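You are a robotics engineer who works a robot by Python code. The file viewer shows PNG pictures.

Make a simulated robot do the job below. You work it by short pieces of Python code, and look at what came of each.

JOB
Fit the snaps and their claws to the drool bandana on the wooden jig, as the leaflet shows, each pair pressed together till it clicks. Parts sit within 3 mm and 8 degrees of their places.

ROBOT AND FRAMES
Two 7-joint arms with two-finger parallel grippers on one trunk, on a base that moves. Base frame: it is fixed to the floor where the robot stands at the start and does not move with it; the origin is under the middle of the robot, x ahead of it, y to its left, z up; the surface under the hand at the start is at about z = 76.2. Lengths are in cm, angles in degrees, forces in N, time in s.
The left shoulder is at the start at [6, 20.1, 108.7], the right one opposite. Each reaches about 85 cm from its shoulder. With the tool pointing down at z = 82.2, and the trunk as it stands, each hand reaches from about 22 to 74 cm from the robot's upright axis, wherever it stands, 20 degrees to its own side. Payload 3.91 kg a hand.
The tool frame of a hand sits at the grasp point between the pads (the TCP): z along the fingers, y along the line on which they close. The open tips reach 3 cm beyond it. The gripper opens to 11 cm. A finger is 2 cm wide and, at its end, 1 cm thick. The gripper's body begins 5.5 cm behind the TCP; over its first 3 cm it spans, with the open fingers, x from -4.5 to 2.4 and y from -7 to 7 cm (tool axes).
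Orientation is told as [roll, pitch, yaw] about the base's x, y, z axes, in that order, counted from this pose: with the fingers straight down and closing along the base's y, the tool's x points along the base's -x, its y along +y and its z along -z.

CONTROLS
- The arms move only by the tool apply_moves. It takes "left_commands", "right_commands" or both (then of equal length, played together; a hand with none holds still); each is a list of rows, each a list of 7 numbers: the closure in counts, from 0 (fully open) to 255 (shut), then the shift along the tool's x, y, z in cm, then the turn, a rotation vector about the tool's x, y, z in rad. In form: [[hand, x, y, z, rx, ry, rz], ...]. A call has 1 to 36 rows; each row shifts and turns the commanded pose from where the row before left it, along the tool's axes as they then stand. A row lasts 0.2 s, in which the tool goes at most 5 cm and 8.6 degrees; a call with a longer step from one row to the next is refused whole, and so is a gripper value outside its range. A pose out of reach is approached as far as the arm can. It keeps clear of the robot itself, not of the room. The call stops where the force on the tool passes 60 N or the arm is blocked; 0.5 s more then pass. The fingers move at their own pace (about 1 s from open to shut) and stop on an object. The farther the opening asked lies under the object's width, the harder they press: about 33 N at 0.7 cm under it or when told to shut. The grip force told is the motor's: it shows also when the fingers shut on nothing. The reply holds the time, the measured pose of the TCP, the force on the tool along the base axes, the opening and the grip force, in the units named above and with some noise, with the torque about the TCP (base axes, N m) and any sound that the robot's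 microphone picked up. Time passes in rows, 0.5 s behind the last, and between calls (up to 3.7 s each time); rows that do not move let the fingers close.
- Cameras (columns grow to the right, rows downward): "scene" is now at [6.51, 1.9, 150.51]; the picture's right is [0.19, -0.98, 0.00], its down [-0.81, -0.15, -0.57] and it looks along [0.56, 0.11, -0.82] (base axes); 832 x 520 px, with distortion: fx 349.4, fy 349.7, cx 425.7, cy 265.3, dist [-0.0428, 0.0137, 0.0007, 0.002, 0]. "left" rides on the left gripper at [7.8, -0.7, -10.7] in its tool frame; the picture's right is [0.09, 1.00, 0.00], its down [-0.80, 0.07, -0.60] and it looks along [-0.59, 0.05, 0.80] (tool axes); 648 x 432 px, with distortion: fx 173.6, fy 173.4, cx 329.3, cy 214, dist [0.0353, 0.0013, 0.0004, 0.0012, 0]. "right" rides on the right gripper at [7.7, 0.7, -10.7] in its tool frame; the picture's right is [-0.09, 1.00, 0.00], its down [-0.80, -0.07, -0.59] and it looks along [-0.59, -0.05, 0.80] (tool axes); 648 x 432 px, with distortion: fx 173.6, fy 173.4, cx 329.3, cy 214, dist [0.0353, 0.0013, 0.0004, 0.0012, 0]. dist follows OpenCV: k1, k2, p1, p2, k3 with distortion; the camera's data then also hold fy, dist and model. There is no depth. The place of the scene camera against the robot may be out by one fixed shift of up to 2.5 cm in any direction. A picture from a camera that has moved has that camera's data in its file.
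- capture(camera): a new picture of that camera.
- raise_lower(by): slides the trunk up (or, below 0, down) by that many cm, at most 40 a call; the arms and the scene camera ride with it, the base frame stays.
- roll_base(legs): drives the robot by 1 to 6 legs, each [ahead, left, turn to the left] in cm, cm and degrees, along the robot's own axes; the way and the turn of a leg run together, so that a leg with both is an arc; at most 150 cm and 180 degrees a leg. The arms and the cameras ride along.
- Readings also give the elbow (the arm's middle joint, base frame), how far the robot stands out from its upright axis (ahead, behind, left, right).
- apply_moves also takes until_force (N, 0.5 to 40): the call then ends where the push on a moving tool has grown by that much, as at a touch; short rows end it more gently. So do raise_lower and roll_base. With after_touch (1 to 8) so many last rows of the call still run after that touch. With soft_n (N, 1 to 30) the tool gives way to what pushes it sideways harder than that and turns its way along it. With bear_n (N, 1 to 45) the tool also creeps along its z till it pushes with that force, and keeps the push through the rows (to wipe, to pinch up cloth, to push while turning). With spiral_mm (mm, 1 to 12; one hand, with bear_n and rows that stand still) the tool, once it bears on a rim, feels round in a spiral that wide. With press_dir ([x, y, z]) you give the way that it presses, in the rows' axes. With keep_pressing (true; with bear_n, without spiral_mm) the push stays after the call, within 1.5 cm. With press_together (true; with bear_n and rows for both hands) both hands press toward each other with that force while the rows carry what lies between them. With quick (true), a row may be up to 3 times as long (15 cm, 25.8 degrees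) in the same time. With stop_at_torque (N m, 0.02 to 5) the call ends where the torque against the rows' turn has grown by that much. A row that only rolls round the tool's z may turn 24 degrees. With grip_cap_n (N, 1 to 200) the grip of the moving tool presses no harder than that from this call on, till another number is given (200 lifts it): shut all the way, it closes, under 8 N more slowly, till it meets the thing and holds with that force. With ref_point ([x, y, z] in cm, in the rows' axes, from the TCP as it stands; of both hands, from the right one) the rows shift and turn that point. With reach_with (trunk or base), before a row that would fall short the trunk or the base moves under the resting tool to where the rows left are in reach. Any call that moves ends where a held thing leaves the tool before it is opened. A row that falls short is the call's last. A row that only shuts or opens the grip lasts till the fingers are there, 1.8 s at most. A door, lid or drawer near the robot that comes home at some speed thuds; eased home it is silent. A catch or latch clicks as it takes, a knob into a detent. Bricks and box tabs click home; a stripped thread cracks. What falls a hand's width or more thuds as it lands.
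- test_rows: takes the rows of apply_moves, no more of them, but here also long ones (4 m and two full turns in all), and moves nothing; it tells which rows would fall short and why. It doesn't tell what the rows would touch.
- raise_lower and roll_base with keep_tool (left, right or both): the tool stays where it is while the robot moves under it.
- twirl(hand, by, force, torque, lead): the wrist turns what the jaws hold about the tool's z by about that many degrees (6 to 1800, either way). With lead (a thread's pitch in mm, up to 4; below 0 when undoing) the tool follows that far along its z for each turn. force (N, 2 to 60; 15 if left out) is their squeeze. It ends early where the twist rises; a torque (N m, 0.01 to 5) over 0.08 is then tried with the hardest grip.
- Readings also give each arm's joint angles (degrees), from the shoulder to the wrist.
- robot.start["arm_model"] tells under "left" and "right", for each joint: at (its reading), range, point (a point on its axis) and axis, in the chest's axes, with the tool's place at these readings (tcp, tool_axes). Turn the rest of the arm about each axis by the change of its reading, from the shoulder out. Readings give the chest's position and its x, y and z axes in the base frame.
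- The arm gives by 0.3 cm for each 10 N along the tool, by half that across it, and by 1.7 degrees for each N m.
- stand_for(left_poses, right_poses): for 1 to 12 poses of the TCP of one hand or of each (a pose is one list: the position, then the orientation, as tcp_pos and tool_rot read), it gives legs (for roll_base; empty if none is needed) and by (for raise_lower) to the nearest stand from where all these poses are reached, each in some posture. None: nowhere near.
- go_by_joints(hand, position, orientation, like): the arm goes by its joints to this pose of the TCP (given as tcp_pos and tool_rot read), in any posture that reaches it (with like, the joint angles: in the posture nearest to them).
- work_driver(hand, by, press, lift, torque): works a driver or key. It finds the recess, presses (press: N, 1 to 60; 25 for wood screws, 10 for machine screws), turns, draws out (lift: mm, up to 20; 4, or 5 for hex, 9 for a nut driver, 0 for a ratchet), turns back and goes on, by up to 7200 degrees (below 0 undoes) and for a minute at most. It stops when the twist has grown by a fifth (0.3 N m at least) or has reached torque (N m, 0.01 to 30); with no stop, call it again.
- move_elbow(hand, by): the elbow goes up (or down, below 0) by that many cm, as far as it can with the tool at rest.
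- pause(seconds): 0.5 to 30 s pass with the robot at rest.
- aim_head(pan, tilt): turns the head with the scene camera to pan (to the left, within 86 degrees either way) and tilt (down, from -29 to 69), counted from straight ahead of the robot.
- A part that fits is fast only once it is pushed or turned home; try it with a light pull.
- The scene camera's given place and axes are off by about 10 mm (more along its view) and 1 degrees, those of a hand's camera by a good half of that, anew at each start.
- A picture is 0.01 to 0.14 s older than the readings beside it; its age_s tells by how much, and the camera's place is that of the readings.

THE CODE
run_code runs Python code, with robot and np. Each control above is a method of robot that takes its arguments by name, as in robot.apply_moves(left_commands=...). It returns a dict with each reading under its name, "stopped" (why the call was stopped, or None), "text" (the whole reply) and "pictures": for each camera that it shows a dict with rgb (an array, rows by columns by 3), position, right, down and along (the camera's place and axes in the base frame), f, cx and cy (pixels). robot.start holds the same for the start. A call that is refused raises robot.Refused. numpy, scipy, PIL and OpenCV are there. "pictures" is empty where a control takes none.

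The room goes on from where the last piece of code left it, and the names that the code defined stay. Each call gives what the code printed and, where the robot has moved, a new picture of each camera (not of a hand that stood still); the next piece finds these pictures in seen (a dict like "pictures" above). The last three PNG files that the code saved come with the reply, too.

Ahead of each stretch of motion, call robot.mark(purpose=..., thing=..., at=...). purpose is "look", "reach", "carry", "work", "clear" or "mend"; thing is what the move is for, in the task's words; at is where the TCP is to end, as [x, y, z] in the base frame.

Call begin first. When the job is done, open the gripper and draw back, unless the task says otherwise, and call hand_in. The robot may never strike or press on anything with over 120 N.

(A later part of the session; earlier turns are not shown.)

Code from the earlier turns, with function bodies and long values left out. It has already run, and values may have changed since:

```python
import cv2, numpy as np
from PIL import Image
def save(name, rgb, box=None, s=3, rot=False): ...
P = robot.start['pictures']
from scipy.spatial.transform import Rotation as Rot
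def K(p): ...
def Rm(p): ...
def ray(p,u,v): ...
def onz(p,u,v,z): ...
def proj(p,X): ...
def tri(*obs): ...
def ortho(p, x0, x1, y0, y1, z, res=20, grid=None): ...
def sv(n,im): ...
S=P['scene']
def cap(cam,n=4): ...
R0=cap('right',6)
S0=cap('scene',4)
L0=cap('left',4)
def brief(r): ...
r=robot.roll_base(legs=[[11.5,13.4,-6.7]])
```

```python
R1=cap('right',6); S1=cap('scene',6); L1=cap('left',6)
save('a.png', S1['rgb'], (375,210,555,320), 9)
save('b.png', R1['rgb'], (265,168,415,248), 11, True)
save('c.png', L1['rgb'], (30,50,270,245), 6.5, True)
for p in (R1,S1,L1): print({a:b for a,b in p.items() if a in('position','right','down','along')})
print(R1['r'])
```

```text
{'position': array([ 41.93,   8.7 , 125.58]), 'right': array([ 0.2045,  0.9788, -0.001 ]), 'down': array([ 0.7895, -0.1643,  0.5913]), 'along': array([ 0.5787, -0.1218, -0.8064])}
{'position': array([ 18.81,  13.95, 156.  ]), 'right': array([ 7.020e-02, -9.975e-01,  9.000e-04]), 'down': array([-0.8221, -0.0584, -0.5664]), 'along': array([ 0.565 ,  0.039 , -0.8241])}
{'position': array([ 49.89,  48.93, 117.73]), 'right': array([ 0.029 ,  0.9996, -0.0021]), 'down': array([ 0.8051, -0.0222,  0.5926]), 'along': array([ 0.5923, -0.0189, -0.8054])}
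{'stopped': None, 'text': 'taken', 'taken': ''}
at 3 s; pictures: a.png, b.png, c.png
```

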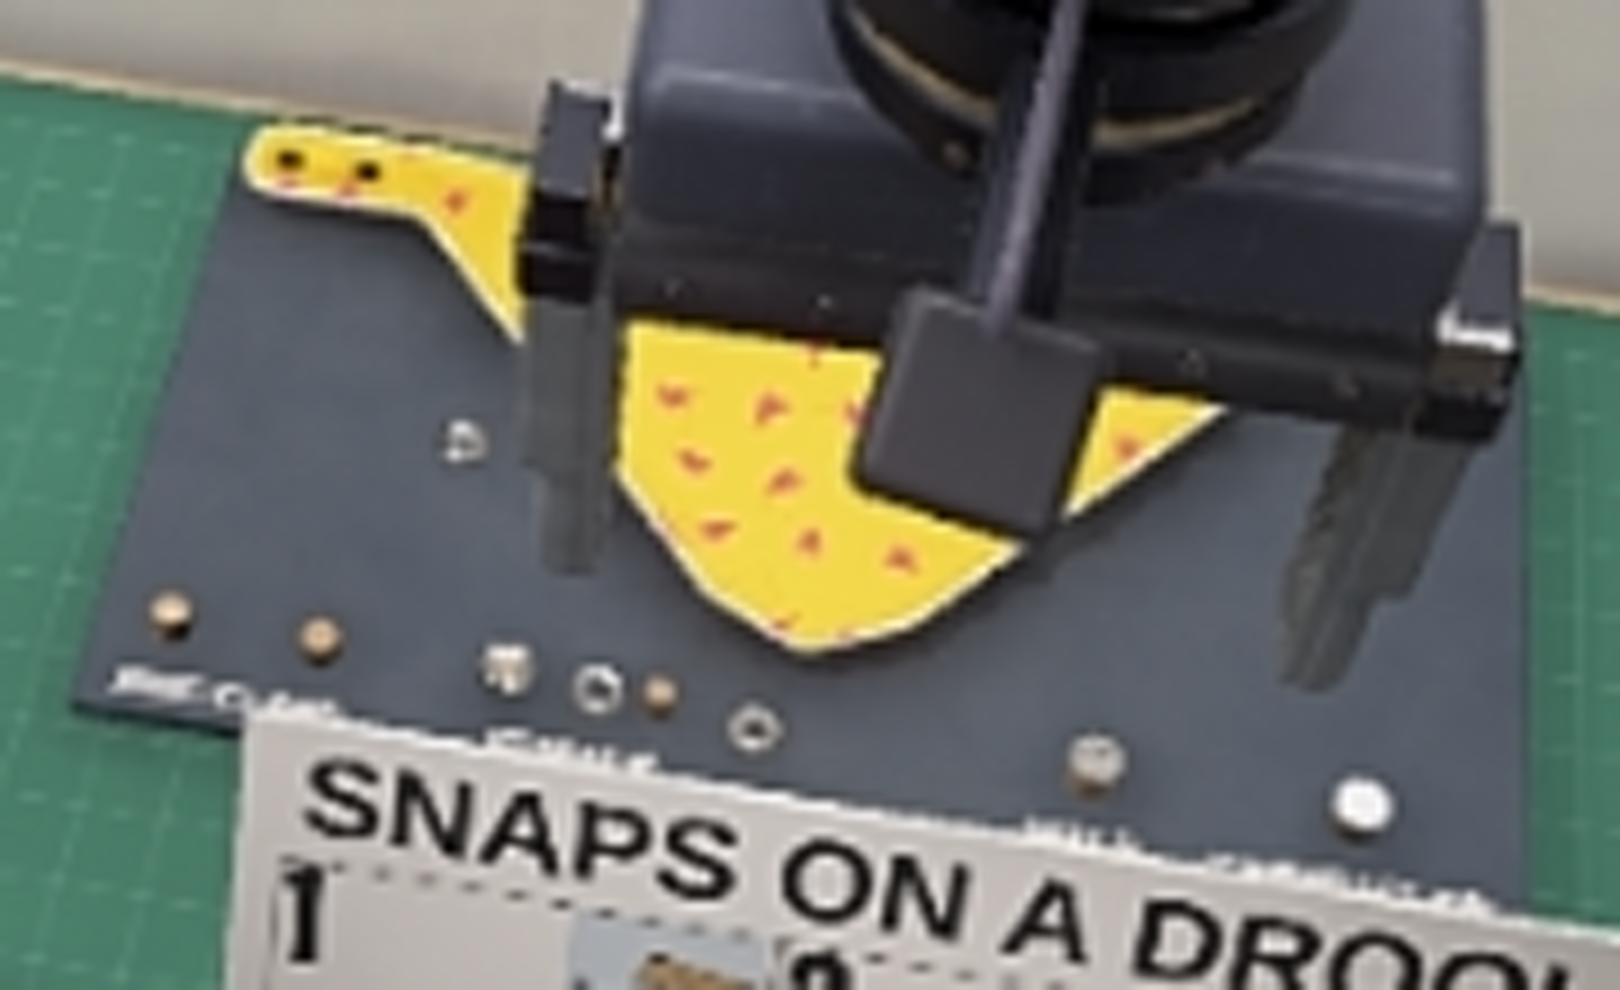

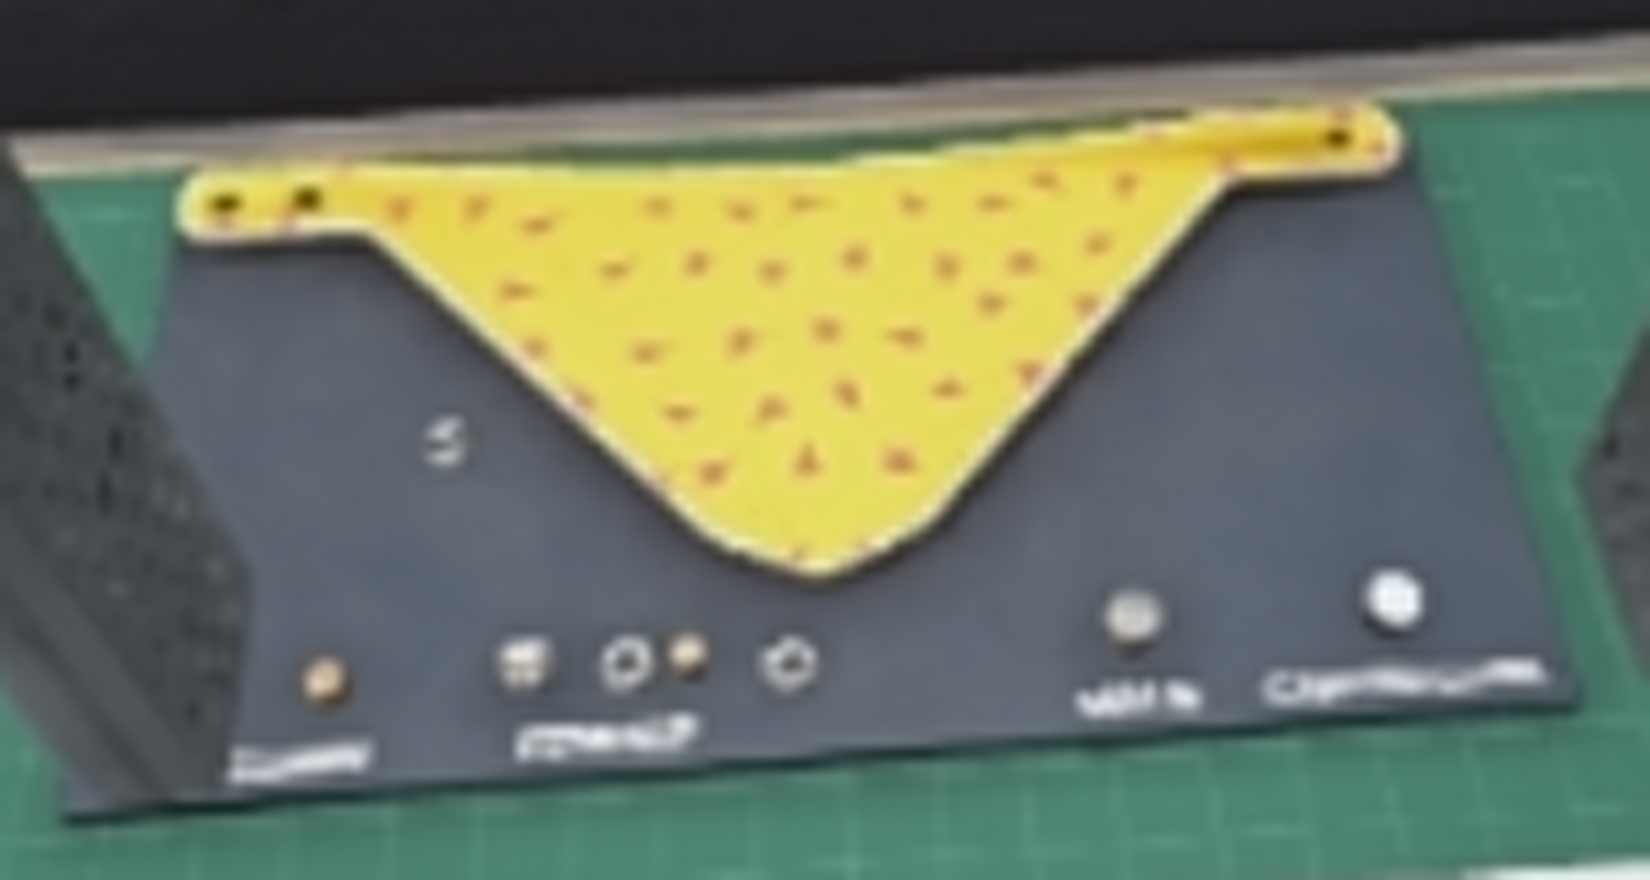

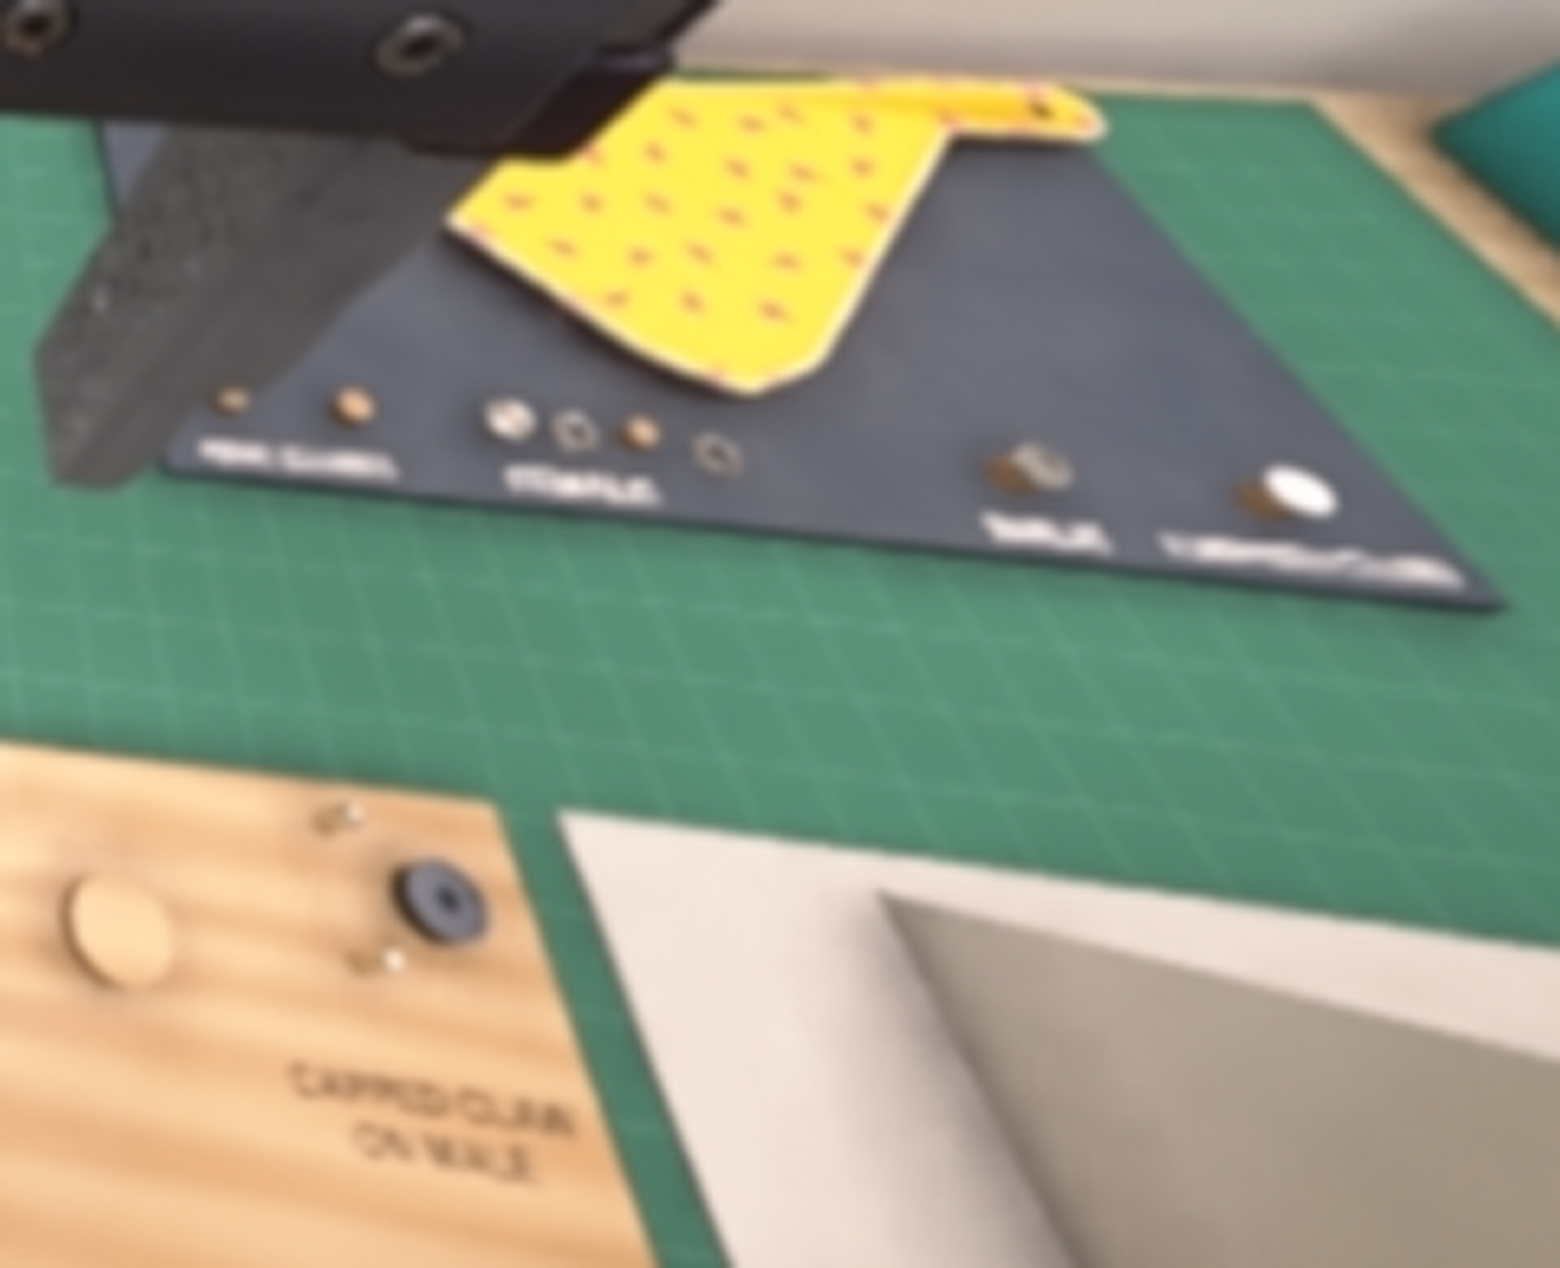

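```python
TH=np.radians(-6.8)
U=np.array([np.cos(TH),np.sin(TH),0]);W=np.array([-np.sin(TH),np.cos(TH),0]);Z=np.array([0,0,1.])
TB=np.array([U,W,Z]).T
def t2b(v): return TB@np.array(v,float)
def b2t(v): return TB.T@np.array(v,float)
def inT(p):
    q=dict(p)
    for k in('position','right','down','along'): q[k]=b2t(p[k])
    return q
def px(box,s,x,y,rot=False):
    x0,y0,x1,y1=box
    if rot: return (x1-(x+.5)/s-.5, y1-(y+.5)/s-.5)
    return (x0+(x+.5)/s-.5,y0+(y+.5)/s-.5)
a=lambda x,y:(S1,)+px((375,210,555,320),9,x,y)
b=lambda x,y:(R1,)+px((265,168,415,248),11,x,y,True)
c=lambda x,y:(L1,)+px((30,50,270,245),6.5,x,y,True)
OB={
'peg2':[a(320,636),b(325,677),c(354,405)],
'peg1':[a(171,610),c(233,399)],
'fem1':[a(507,664),b(525,660),c(510,417)],
'ringA':[a(599,688),b(627,662),c(576,430)],
'peg4':[a(659,691),b(687,653),c(642,431)],
'ringB':[a(755,728),b(789,662),c(718,454)],
'male':[a(1097,757),b(1133,613),c(1042,466)],
'cap':[a(1362,803),b(1394,597),c(1300,490)],
'far':[a(463,441),b(446,443)],
'h1':[a(290,159),b(227,204)],'h2':[a(367,171),b(307,199)],'h3':[b(1338,138),c(1040,107)],
'tip':[a(808,655),b(819,578),c(753,394)],
'matFR':[b(1582,700),c(1510,603)],'matFL':[a(72,706),b(62,818),c(160,463)],
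'die3':[(S1,386,335.3),c(445,900)],
'discR':[(S1,344.5,335),(R1,448,112.5),c(122,930),(S0,327.7,266),(L0,292.5,187.5),(R0,474.5,179)],
'discB':[(S1,296.7,361.7),(R1,513,52.5),(L1,295.5,42),(S0,279.7,284.7),(L0,340.5,158),(R0,538.5,142)],
'discL':[(S1,278,323),(R1,533,102),(L1,340,113),(L0,366,202),(R0,546.5,180)],
}
for k,v in OB.items():
    X,e=tri(*v); print(k,b2t(X).round(1),e)
sv('a.png',ortho(inT(S1),26,90,-12,80,77.5,17,5))
sv('b.png',ortho(inT(R1),26,90,-12,80,77.5,17,5))
sv('c.png',ortho(inT(L1),26,90,-12,80,77.5,17,5))
```

```text
peg2 [65.2 28.5 78.4] [1.24, 0.98, 0.29]
peg1 [64.  33.4 79.5] [0.56, 0.56]
fem1 [65.2 23.1 78.5] [1.16, 0.91, 0.27]
ringA [65.2 20.4 77.9] [1.13, 0.89, 0.25]
peg4 [65.1 18.7 78.5] [1.1, 0.85, 0.27]
ringB [64.8 15.8 77.9] [1.1, 0.89, 0.23]
male [65.   6.3 78.9] [0.99, 0.83, 0.16]
cap [64.9 -1.1 78.9] [0.97, 0.76, 0.21]
far [80.5 28.  67.1] [0.77, 0.77]
h1 [86.3 34.7 74.2] [0.96, 0.96]
h2 [85.9 31.9 74.6] [0.97, 0.97]
h3 [82.2 -3.3 79.6] [0.15, 0.15]
tip [66.6 14.8 79.3] [1.02, 0.82, 0.21]
matFR [62.5 -6.1 77.8] [0.18, 0.18]
matFL [62.6 35.5 76.7] [1.38, 0.85, 0.56]
die3 [48.6 31.2 78.9] [0.87, 0.87]
discR [47.3 40.4 78.5] [1.54, 1.11, 0.56, 1.53, 0.77, 1.07]
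discB [38.8 49.1 78.3] [1.4, 0.91, 0.66, 1.54, 0.94, 0.83]
discL [47.7 57.2 78.5] [2.12, 0.84, 0.42, 0.75, 0.64]
at 3 s; pictures: a.png, b.png, c.png
```

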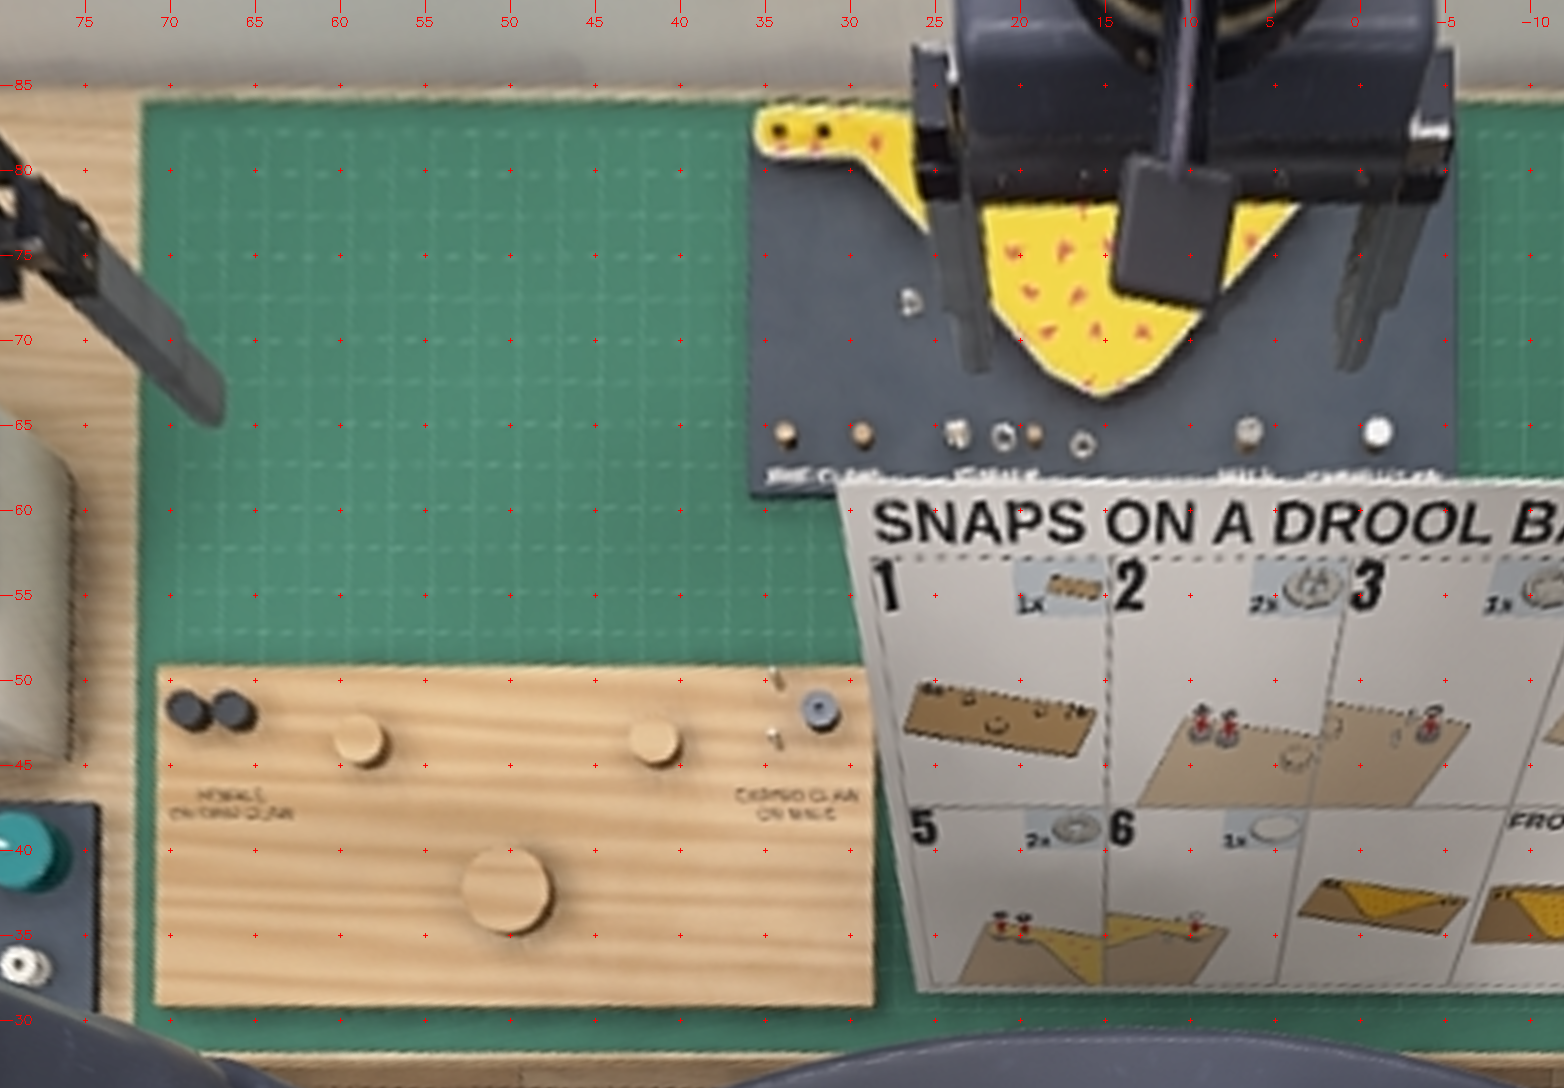

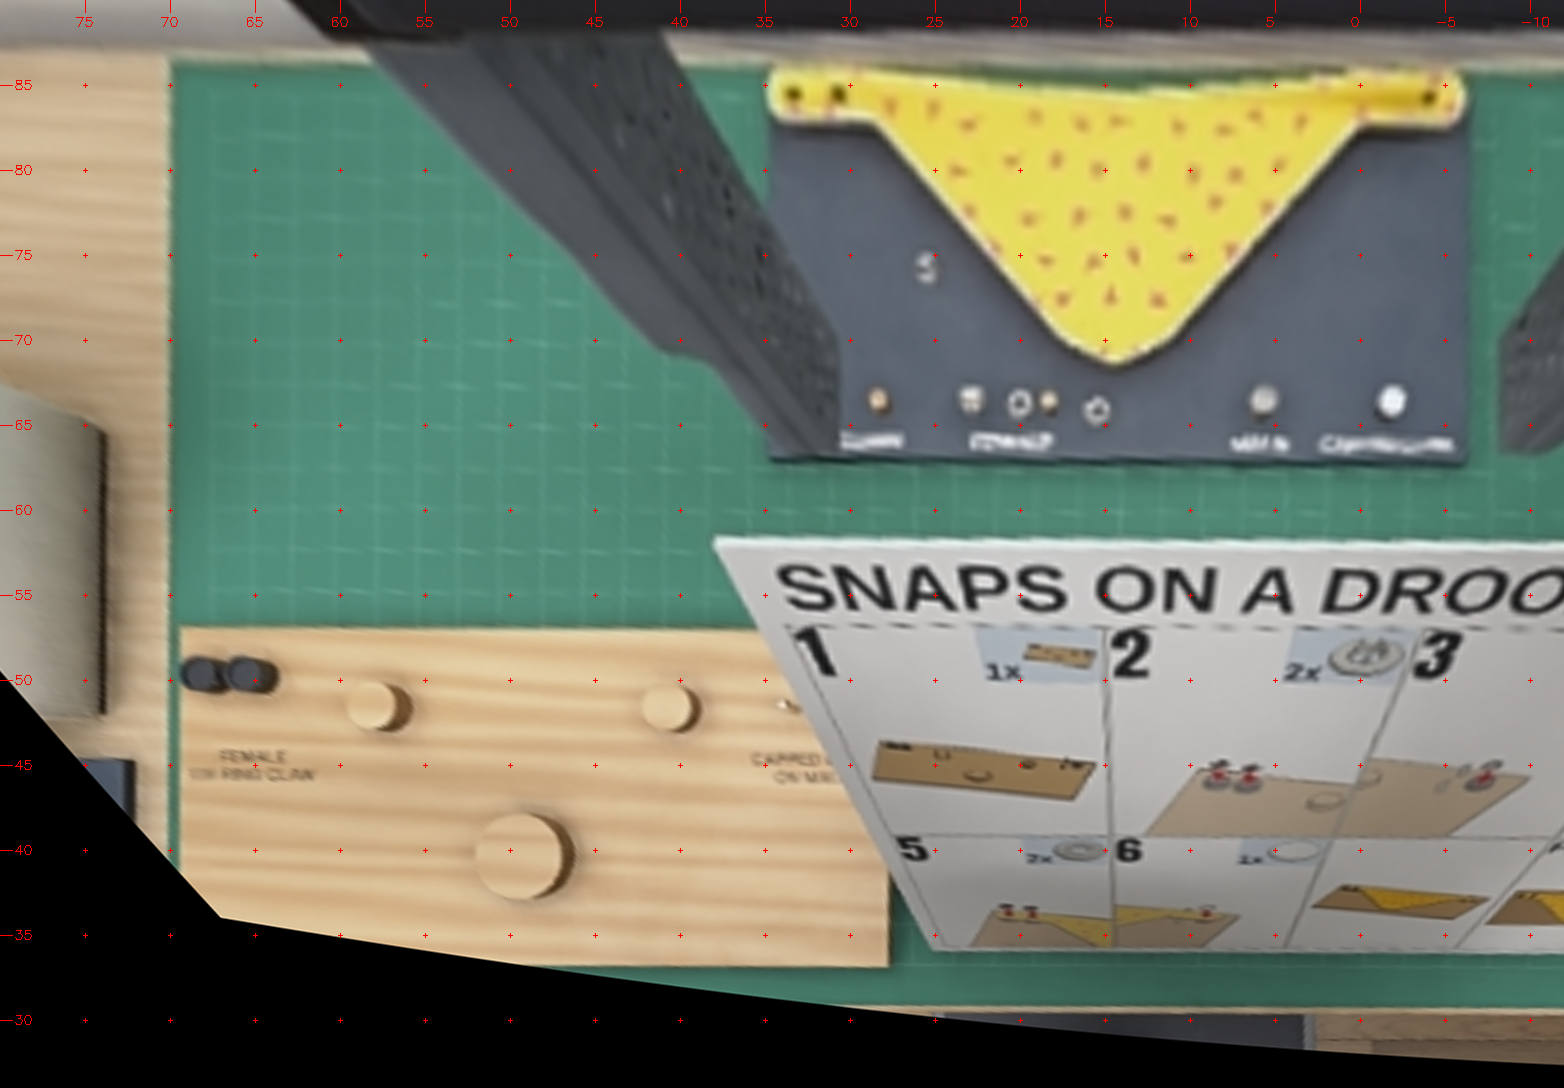

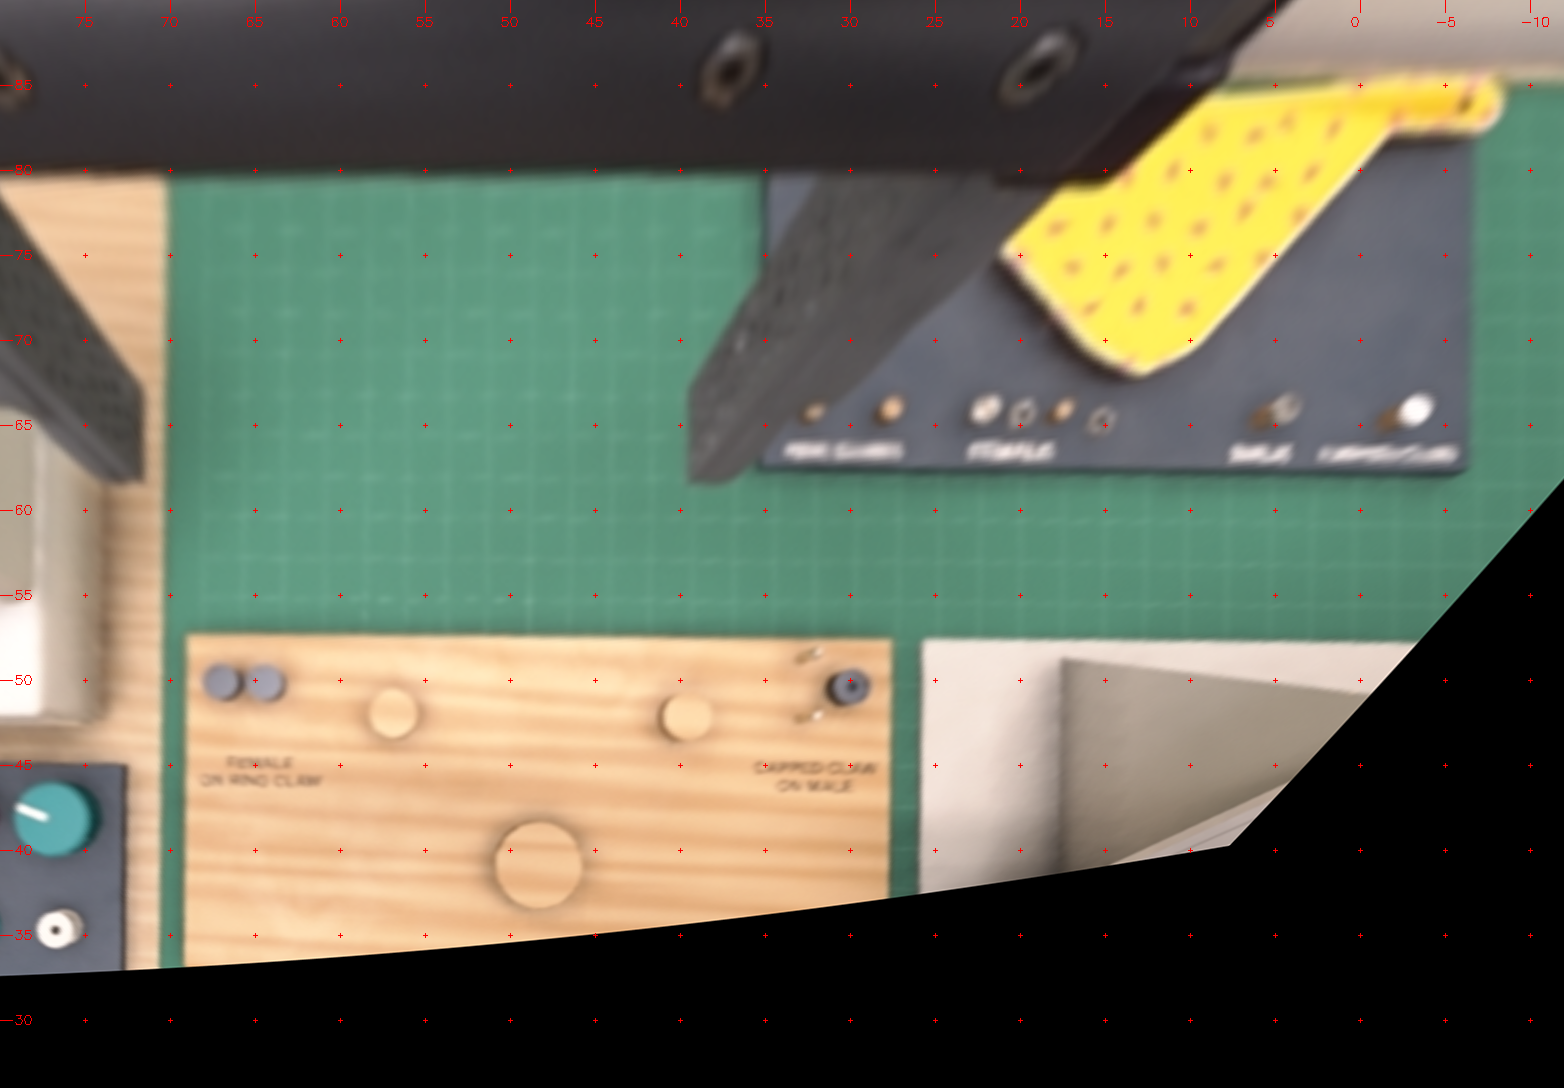

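```python
print('leaf TL',b2t(tri((S1,402,289),(R1,425.5,155.5))[0]))
print('leaf TR',b2t(tri((S1,651,330),(R1,115,179))[0]))
print('wheel',[ (b2t(x) if i==0 else x) for i,x in enumerate(tri((S1,200,236),(L1,446,226)))])
R0m=np.diag([-1.,1,-1])
def rpy2R(rpy): return Rot.from_euler('xyz',rpy,degrees=True).as_matrix()@R0m
def RT(yaw=0,roll=0,pitch=0):
    # tool orientation in the table frame: yaw first, then lean about table u (roll) and w (pitch)
    return Rot.from_euler('zxy',[yaw,roll,pitch],degrees=True).as_matrix()@R0m
ST={}
def upd(r):
    for k,v in r.items():
        if k not in('pictures',): ST[k]=v
    return r
upd(r)
def pose(h='left'): return b2t(ST[h+'_tcp_pos']), TB.T@rpy2R(ST[h+'_tool_rot'])
def g2c(g): return float(np.clip(255*(1-g/11.),0,255))
GR={'left':0.,'right':0.}
def path(p0,R0_,wps,vmax=4.0,wmax=7.0,n=None,rnd=3.0):
    # wps: list of (pos,R); rounded corners, eased in and out
    ps=[np.array(p0,float)]+[np.array(w[0],float) for w in wps]; Rs=[R0_]+[w[1] for w in wps]
    seg=[max(np.linalg.norm(ps[i+1]-ps[i])/vmax,np.degrees(Rot.from_matrix(Rs[i].T@Rs[i+1]).magnitude())/wmax,1e-4) for i in range(len(wps))]
    s=np.r_[0,np.cumsum(seg)];L=s[-1]
    from scipy.spatial.transform import Slerp
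    sl=Slerp(s,Rot.from_matrix(np.array(Rs)));PS=np.array(ps)
    lin=lambda t:np.array([np.interp(t,s,PS[:,k]) for k in range(3)])
    if n is None: n=int(np.ceil(L))+(2 if L>1.2 else 1 if L>0.3 else 0)
    v=np.minimum(np.minimum(np.arange(n)+0.8,n-np.arange(n)-0.4),2.2); ts=np.cumsum(v)/v.sum()*L
    out=[]
    for t in ts:
        t=min(t,L);p=lin(t)
        for i in range(1,len(s)-1):
            d=min(rnd/vmax,seg[i-1]*.5,seg[i]*.5)
            if abs(t-s[i])<d:
                a=(t-s[i]+d)/(2*d);p=(1-a)**2*lin(s[i]-d)+2*a*(1-a)*PS[i]+a*a*lin(s[i]+d)
        out.append((p,sl(t).as_matrix()))
    return out
def torows(p0,R0_,pts,c0,c1=None,span=(0,0.7)):
    rows=[];p,R=np.array(p0),R0_;n=len(pts)
    for i,(q,Q) in enumerate(pts):
        a=np.clip(((i+1)/n-span[0])/(span[1]-span[0]),0,1)
        c=c0 if c1 is None else c0+(c1-c0)*a
        rows.append([float(c)]+[float(x) for x in R.T@(q-p)]+[float(x) for x in Rot.from_matrix(R.T@Q).as_rotvec()]);p,R=q,Q
    return rows
def plan(h,wps,gap=None,span=(0,0.7),**kw):
    p,R=pose(h);return torows(p,R,path(p,R,wps,**kw),GR[h],None if gap is None else g2c(gap),span)
def show(r,h='left'):
    p,R=pose(h);e=Rot.from_matrix(R@R0m).as_euler('zxy',degrees=True)
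    print('t',r.get('time'),'stop',r['stopped'],'|',h,p.round(2),'yaw,roll,pitch',e.round(1),'F',b2t(r[h+'_contact_force']).round(1),'T',b2t(r[h+'_torque']).round(2),'gap',r[h+'_finger_gap'],'gf',r[h+'_gripper_force'],'elbow',b2t(r[h+'_elbow']).round(0))
    for k in r:
        if k not in robot.start and k!='pictures': print('   ',k,':',r[k])
def run(L=None,Rr=None,**kw):
    a={}
    if L is not None:a['left_commands']=L
    if Rr is not None:a['right_commands']=Rr
    r=upd(robot.apply_moves(**a,**kw))
    if L is not None:GR['left']=L[-1][0];show(r,'left')
    if Rr is not None:GR['right']=Rr[-1][0];show(r,'right')
    return r
def mark(pu,th,at): robot.mark(purpose=pu,thing=th,at=[float(x) for x in t2b(at).round(1)])
print(pose('left')[0],pose('right')[0])
Lr=plan('left',[([62,38,101],RT()),([65.3,16.5,90],RT())],gap=2.6,n=16,rnd=8)
pr,Rr_=pose('right')
Rr=torows(pr,Rr_,path(pr,Rr_,[([42,-24,114.9],Rr_)],n=12),0)+[[0,0,0,0,0,0,0]]*4
print(np.round(Lr,2));print(np.round(Rr,2))
print(robot.test_rows(left_commands=Lr,right_commands=Rr))
save('a.png', L1['rgb'], (150,150,500,290), 4.5)
save('b.png', R1['rgb'], (160,150,510,300), 4.5)
```

```text
leaf TL [50.13885313 27.14055612 98.45571523]
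leaf TR [ 48.60372655 -17.34172939 101.61732009]
wheel [array([ 35.39702579,  44.20573857, 128.14101356]), [0.46, 0.46]]
[ 51.53138868  55.15954025 107.04      ] [ 48.21702142  12.9401138  114.89      ]
[[ 1.7390e+01 -5.8000e-01 -9.5000e-01  3.4000e-01 -0.0000e+00 -0.0000e+00
   0.0000e+00]
 [ 3.4770e+01 -1.3000e+00 -2.1400e+00  7.6000e-01 -0.0000e+00 -0.0000e+00
   0.0000e+00]
 [ 5.2160e+01 -1.5900e+00 -2.6100e+00  9.2000e-01 -0.0000e+00 -0.0000e+00
   0.0000e+00]
 [ 6.9550e+01 -1.5900e+00 -2.6100e+00  9.2000e-01 -0.0000e+00 -0.0000e+00
   0.0000e+00]
 [ 8.6930e+01 -1.5900e+00 -2.6200e+00  9.2000e-01 -0.0000e+00 -0.0000e+00
   0.0000e+00]
 [ 1.0432e+02 -1.4500e+00 -2.6400e+00  9.9000e-01 -0.0000e+00 -0.0000e+00
   0.0000e+00]
 [ 1.2170e+02 -1.2200e+00 -2.6800e+00  1.0900e+00 -0.0000e+00 -0.0000e+00
   0.0000e+00]
 [ 1.3909e+02 -9.9000e-01 -2.7200e+00  1.1900e+00 -0.0000e+00 -0.0000e+00
   0.0000e+00]
 [ 1.5648e+02 -7.5000e-01 -2.7600e+00  1.3000e+00  0.0000e+00  0.0000e+00
   0.0000e+00]
 [ 1.7386e+02 -5.2000e-01 -2.8100e+00  1.4000e+00  0.0000e+00  0.0000e+00
   0.0000e+00]
 [ 1.9125e+02 -4.3000e-01 -2.8200e+00  1.4400e+00  0.0000e+00  0.0000e+00
   0.0000e+00]
 [ 1.9473e+02 -4.3000e-01 -2.8200e+00  1.4400e+00  0.0000e+00  0.0000e+00
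   0.0000e+00]
 [ 1.9473e+02 -4.3000e-01 -2.8200e+00  1.4400e+00  0.0000e+00  0.0000e+00
   0.0000e+00]
 [ 1.9473e+02 -4.3000e-01 -2.8200e+00  1.4400e+00  0.0000e+00  0.0000e+00
   0.0000e+00]
 [ 1.9473e+02 -3.1000e-01 -2.0500e+00  1.0500e+00  0.0000e+00  0.0000e+00
   0.0000e+00]
 [ 1.9473e+02 -1.2000e-01 -7.7000e-01  3.9000e-01  0.0000e+00  0.0000e+00
   0.0000e+00]]
[[ 0.    0.22 -1.32  0.    0.    0.   -0.  ]
 [ 0.    0.5  -2.97  0.01  0.    0.    0.  ]
 [ 0.    0.62 -3.63  0.01  0.    0.    0.  ]
 [ 0.    0.62 -3.63  0.01  0.    0.    0.  ]
 [ 0.    0.62 -3.63  0.01  0.    0.    0.  ]
 [ 0.    0.62 -3.63  0.01  0.    0.    0.  ]
 [ 0.    0.62 -3.63  0.01  0.    0.    0.  ]
 [ 0.    0.62 -3.63  0.01  0.    0.    0.  ]
 [ 0.    0.62 -3.63  0.01  0.    0.    0.  ]
 [ 0.    0.62 -3.63  0.01  0.    0.    0.  ]
 [ 0.    0.45 -2.64  0.01  0.    0.    0.  ]
 [ 0.    0.17 -0.99  0.    0.    0.    0.  ]
 [ 0.    0.    0.    0.    0.    0.    0.  ]
 [ 0.    0.    0.    0.    0.    0.    0.  ]
 [ 0.    0.    0.    0.    0.    0.    0.  ]
 [ 0.    0.    0.    0.    0.    0.    0.  ]]
{'stopped': None, 'text': 'every row is in reach', 'every row is in reach': '', 'pictures': {}}
at 3 s; pictures: scene, a.png, b.png
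```

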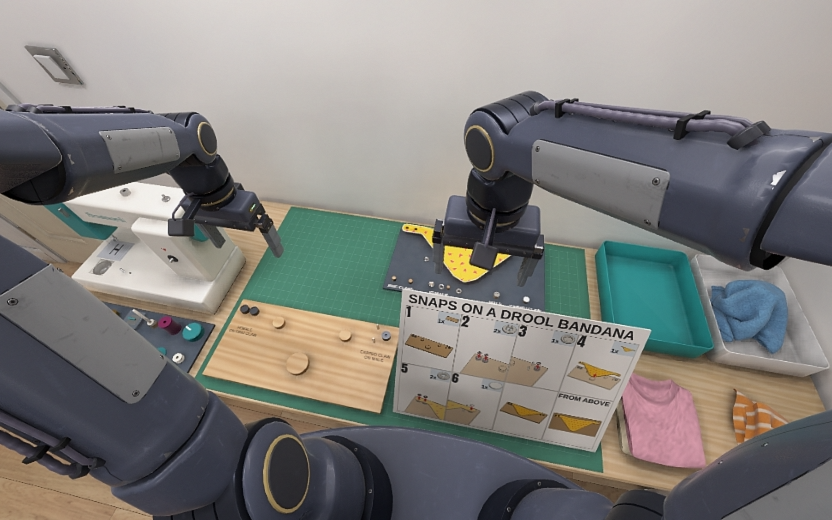

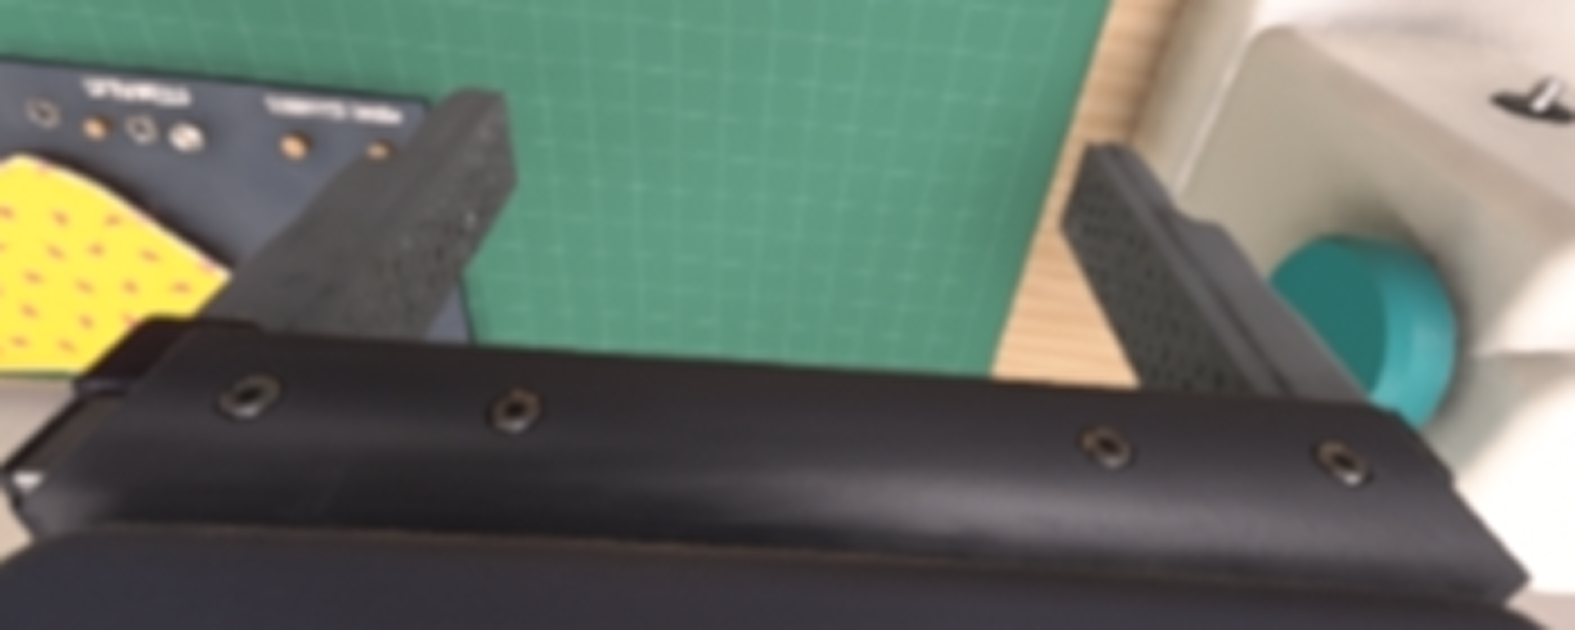

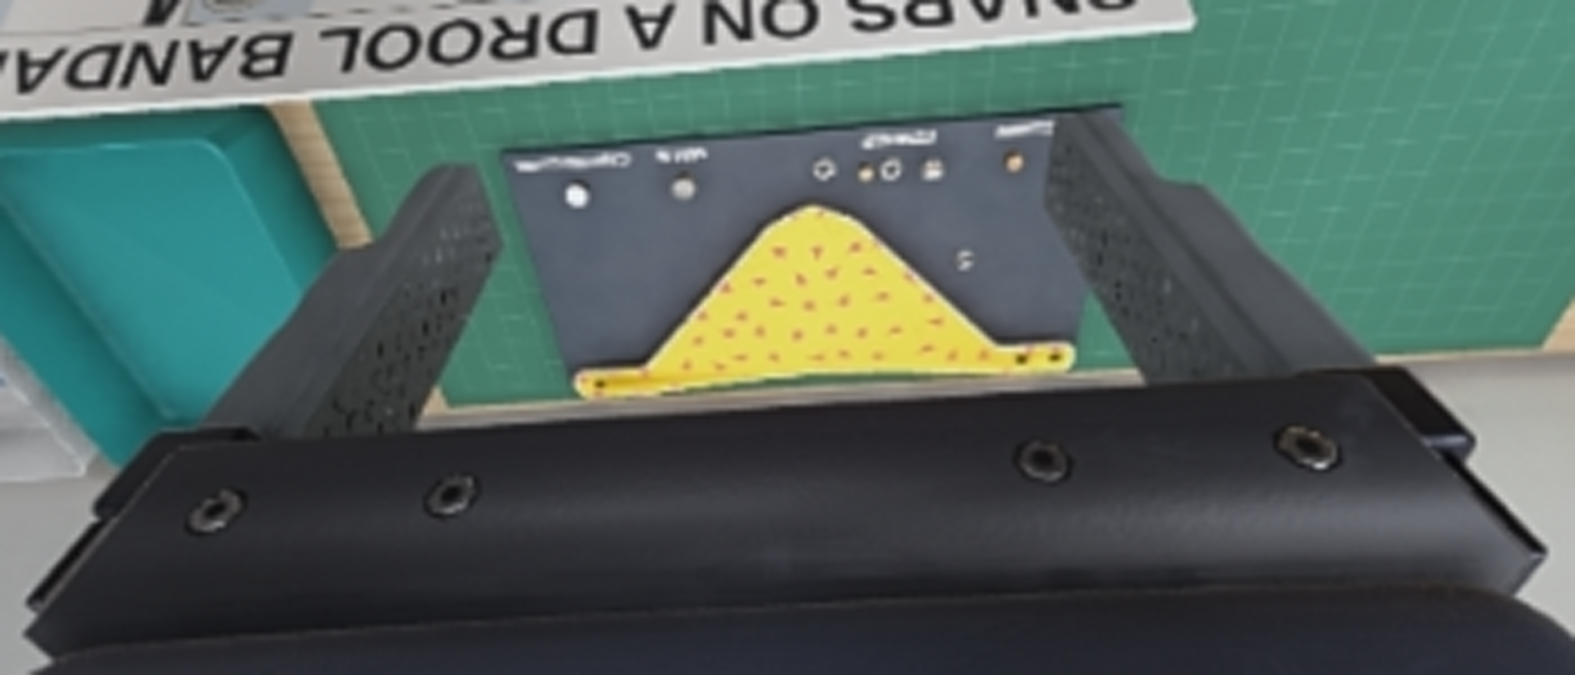

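```python
np.set_printoptions(suppress=True,linewidth=160)
def camtool(p,h):
    t,R=pose(h);q=inT(p);return R.T@(q['position']-t), R.T@Rm(q)
L1['pose']=pose('left');R1['pose']=pose('right')
print(camtool(L1,'left'),camtool(R1,'right'))
mark('reach','first ring claw',[65.3,16.5,90])
r=run(Lr,Rr)
L2=cap('left',6);L2['pose']=pose('left');S2=cap('scene');R2=cap('right');R2['pose']=pose('right')
print(camtool(L2,'left'))
save('a.png',L2['rgb'],(250,130,410,230),10,True)
```

```text
(array([  7.82426479,  -0.69019006, -10.66040891]), array([[ 0.08781425, -0.80011833, -0.59326783],
       [ 0.99615916,  0.06980446,  0.053137  ],
       [-0.00107071, -0.59564385,  0.80315341]])) (array([  7.62956878,   0.63937634, -10.67899706]), array([[-0.08890769, -0.80224399, -0.59036489],
       [ 0.99597148, -0.07313487, -0.05063924],
       [-0.00263178, -0.5924494 ,  0.80555252]]))
t 7.5 stop None | left [65.16 16.32 90.08] yaw,roll,pitch [-0.4  0.2 -0.1] F [ 0.5 -0.5 -0.2] T [-0.02 -0.01 -0.03] gap 2.52 gf 0.1 elbow [ 45.  30. 131.]
    left joints allow a turn about the tool's z of : [230.0, -180.0]
    right joints allow a turn about the tool's z of : [180.0, -200.0]
t 7.5 stop None | right [ 41.85 -24.21 114.77] yaw,roll,pitch [-0.1  0.   0.1] F [ 0.2  0.2 -0.3] T [-0.01  0.01 -0.01] gap 11.01 gf 0.0 elbow [ 13. -19. 145.]
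    left joints allow a turn about the tool's z of : [230.0, -180.0]
    right joints allow a turn about the tool's z of : [180.0, -200.0]
(array([  7.72780147,  -0.63911775, -10.6257994 ]), array([[ 0.08872682, -0.80238509, -0.5901424 ],
       [ 0.99604441,  0.07044369,  0.05397682],
       [-0.00167803, -0.59255819,  0.80552454]]))
at 8 s; pictures: scene, right, left, a.png
```

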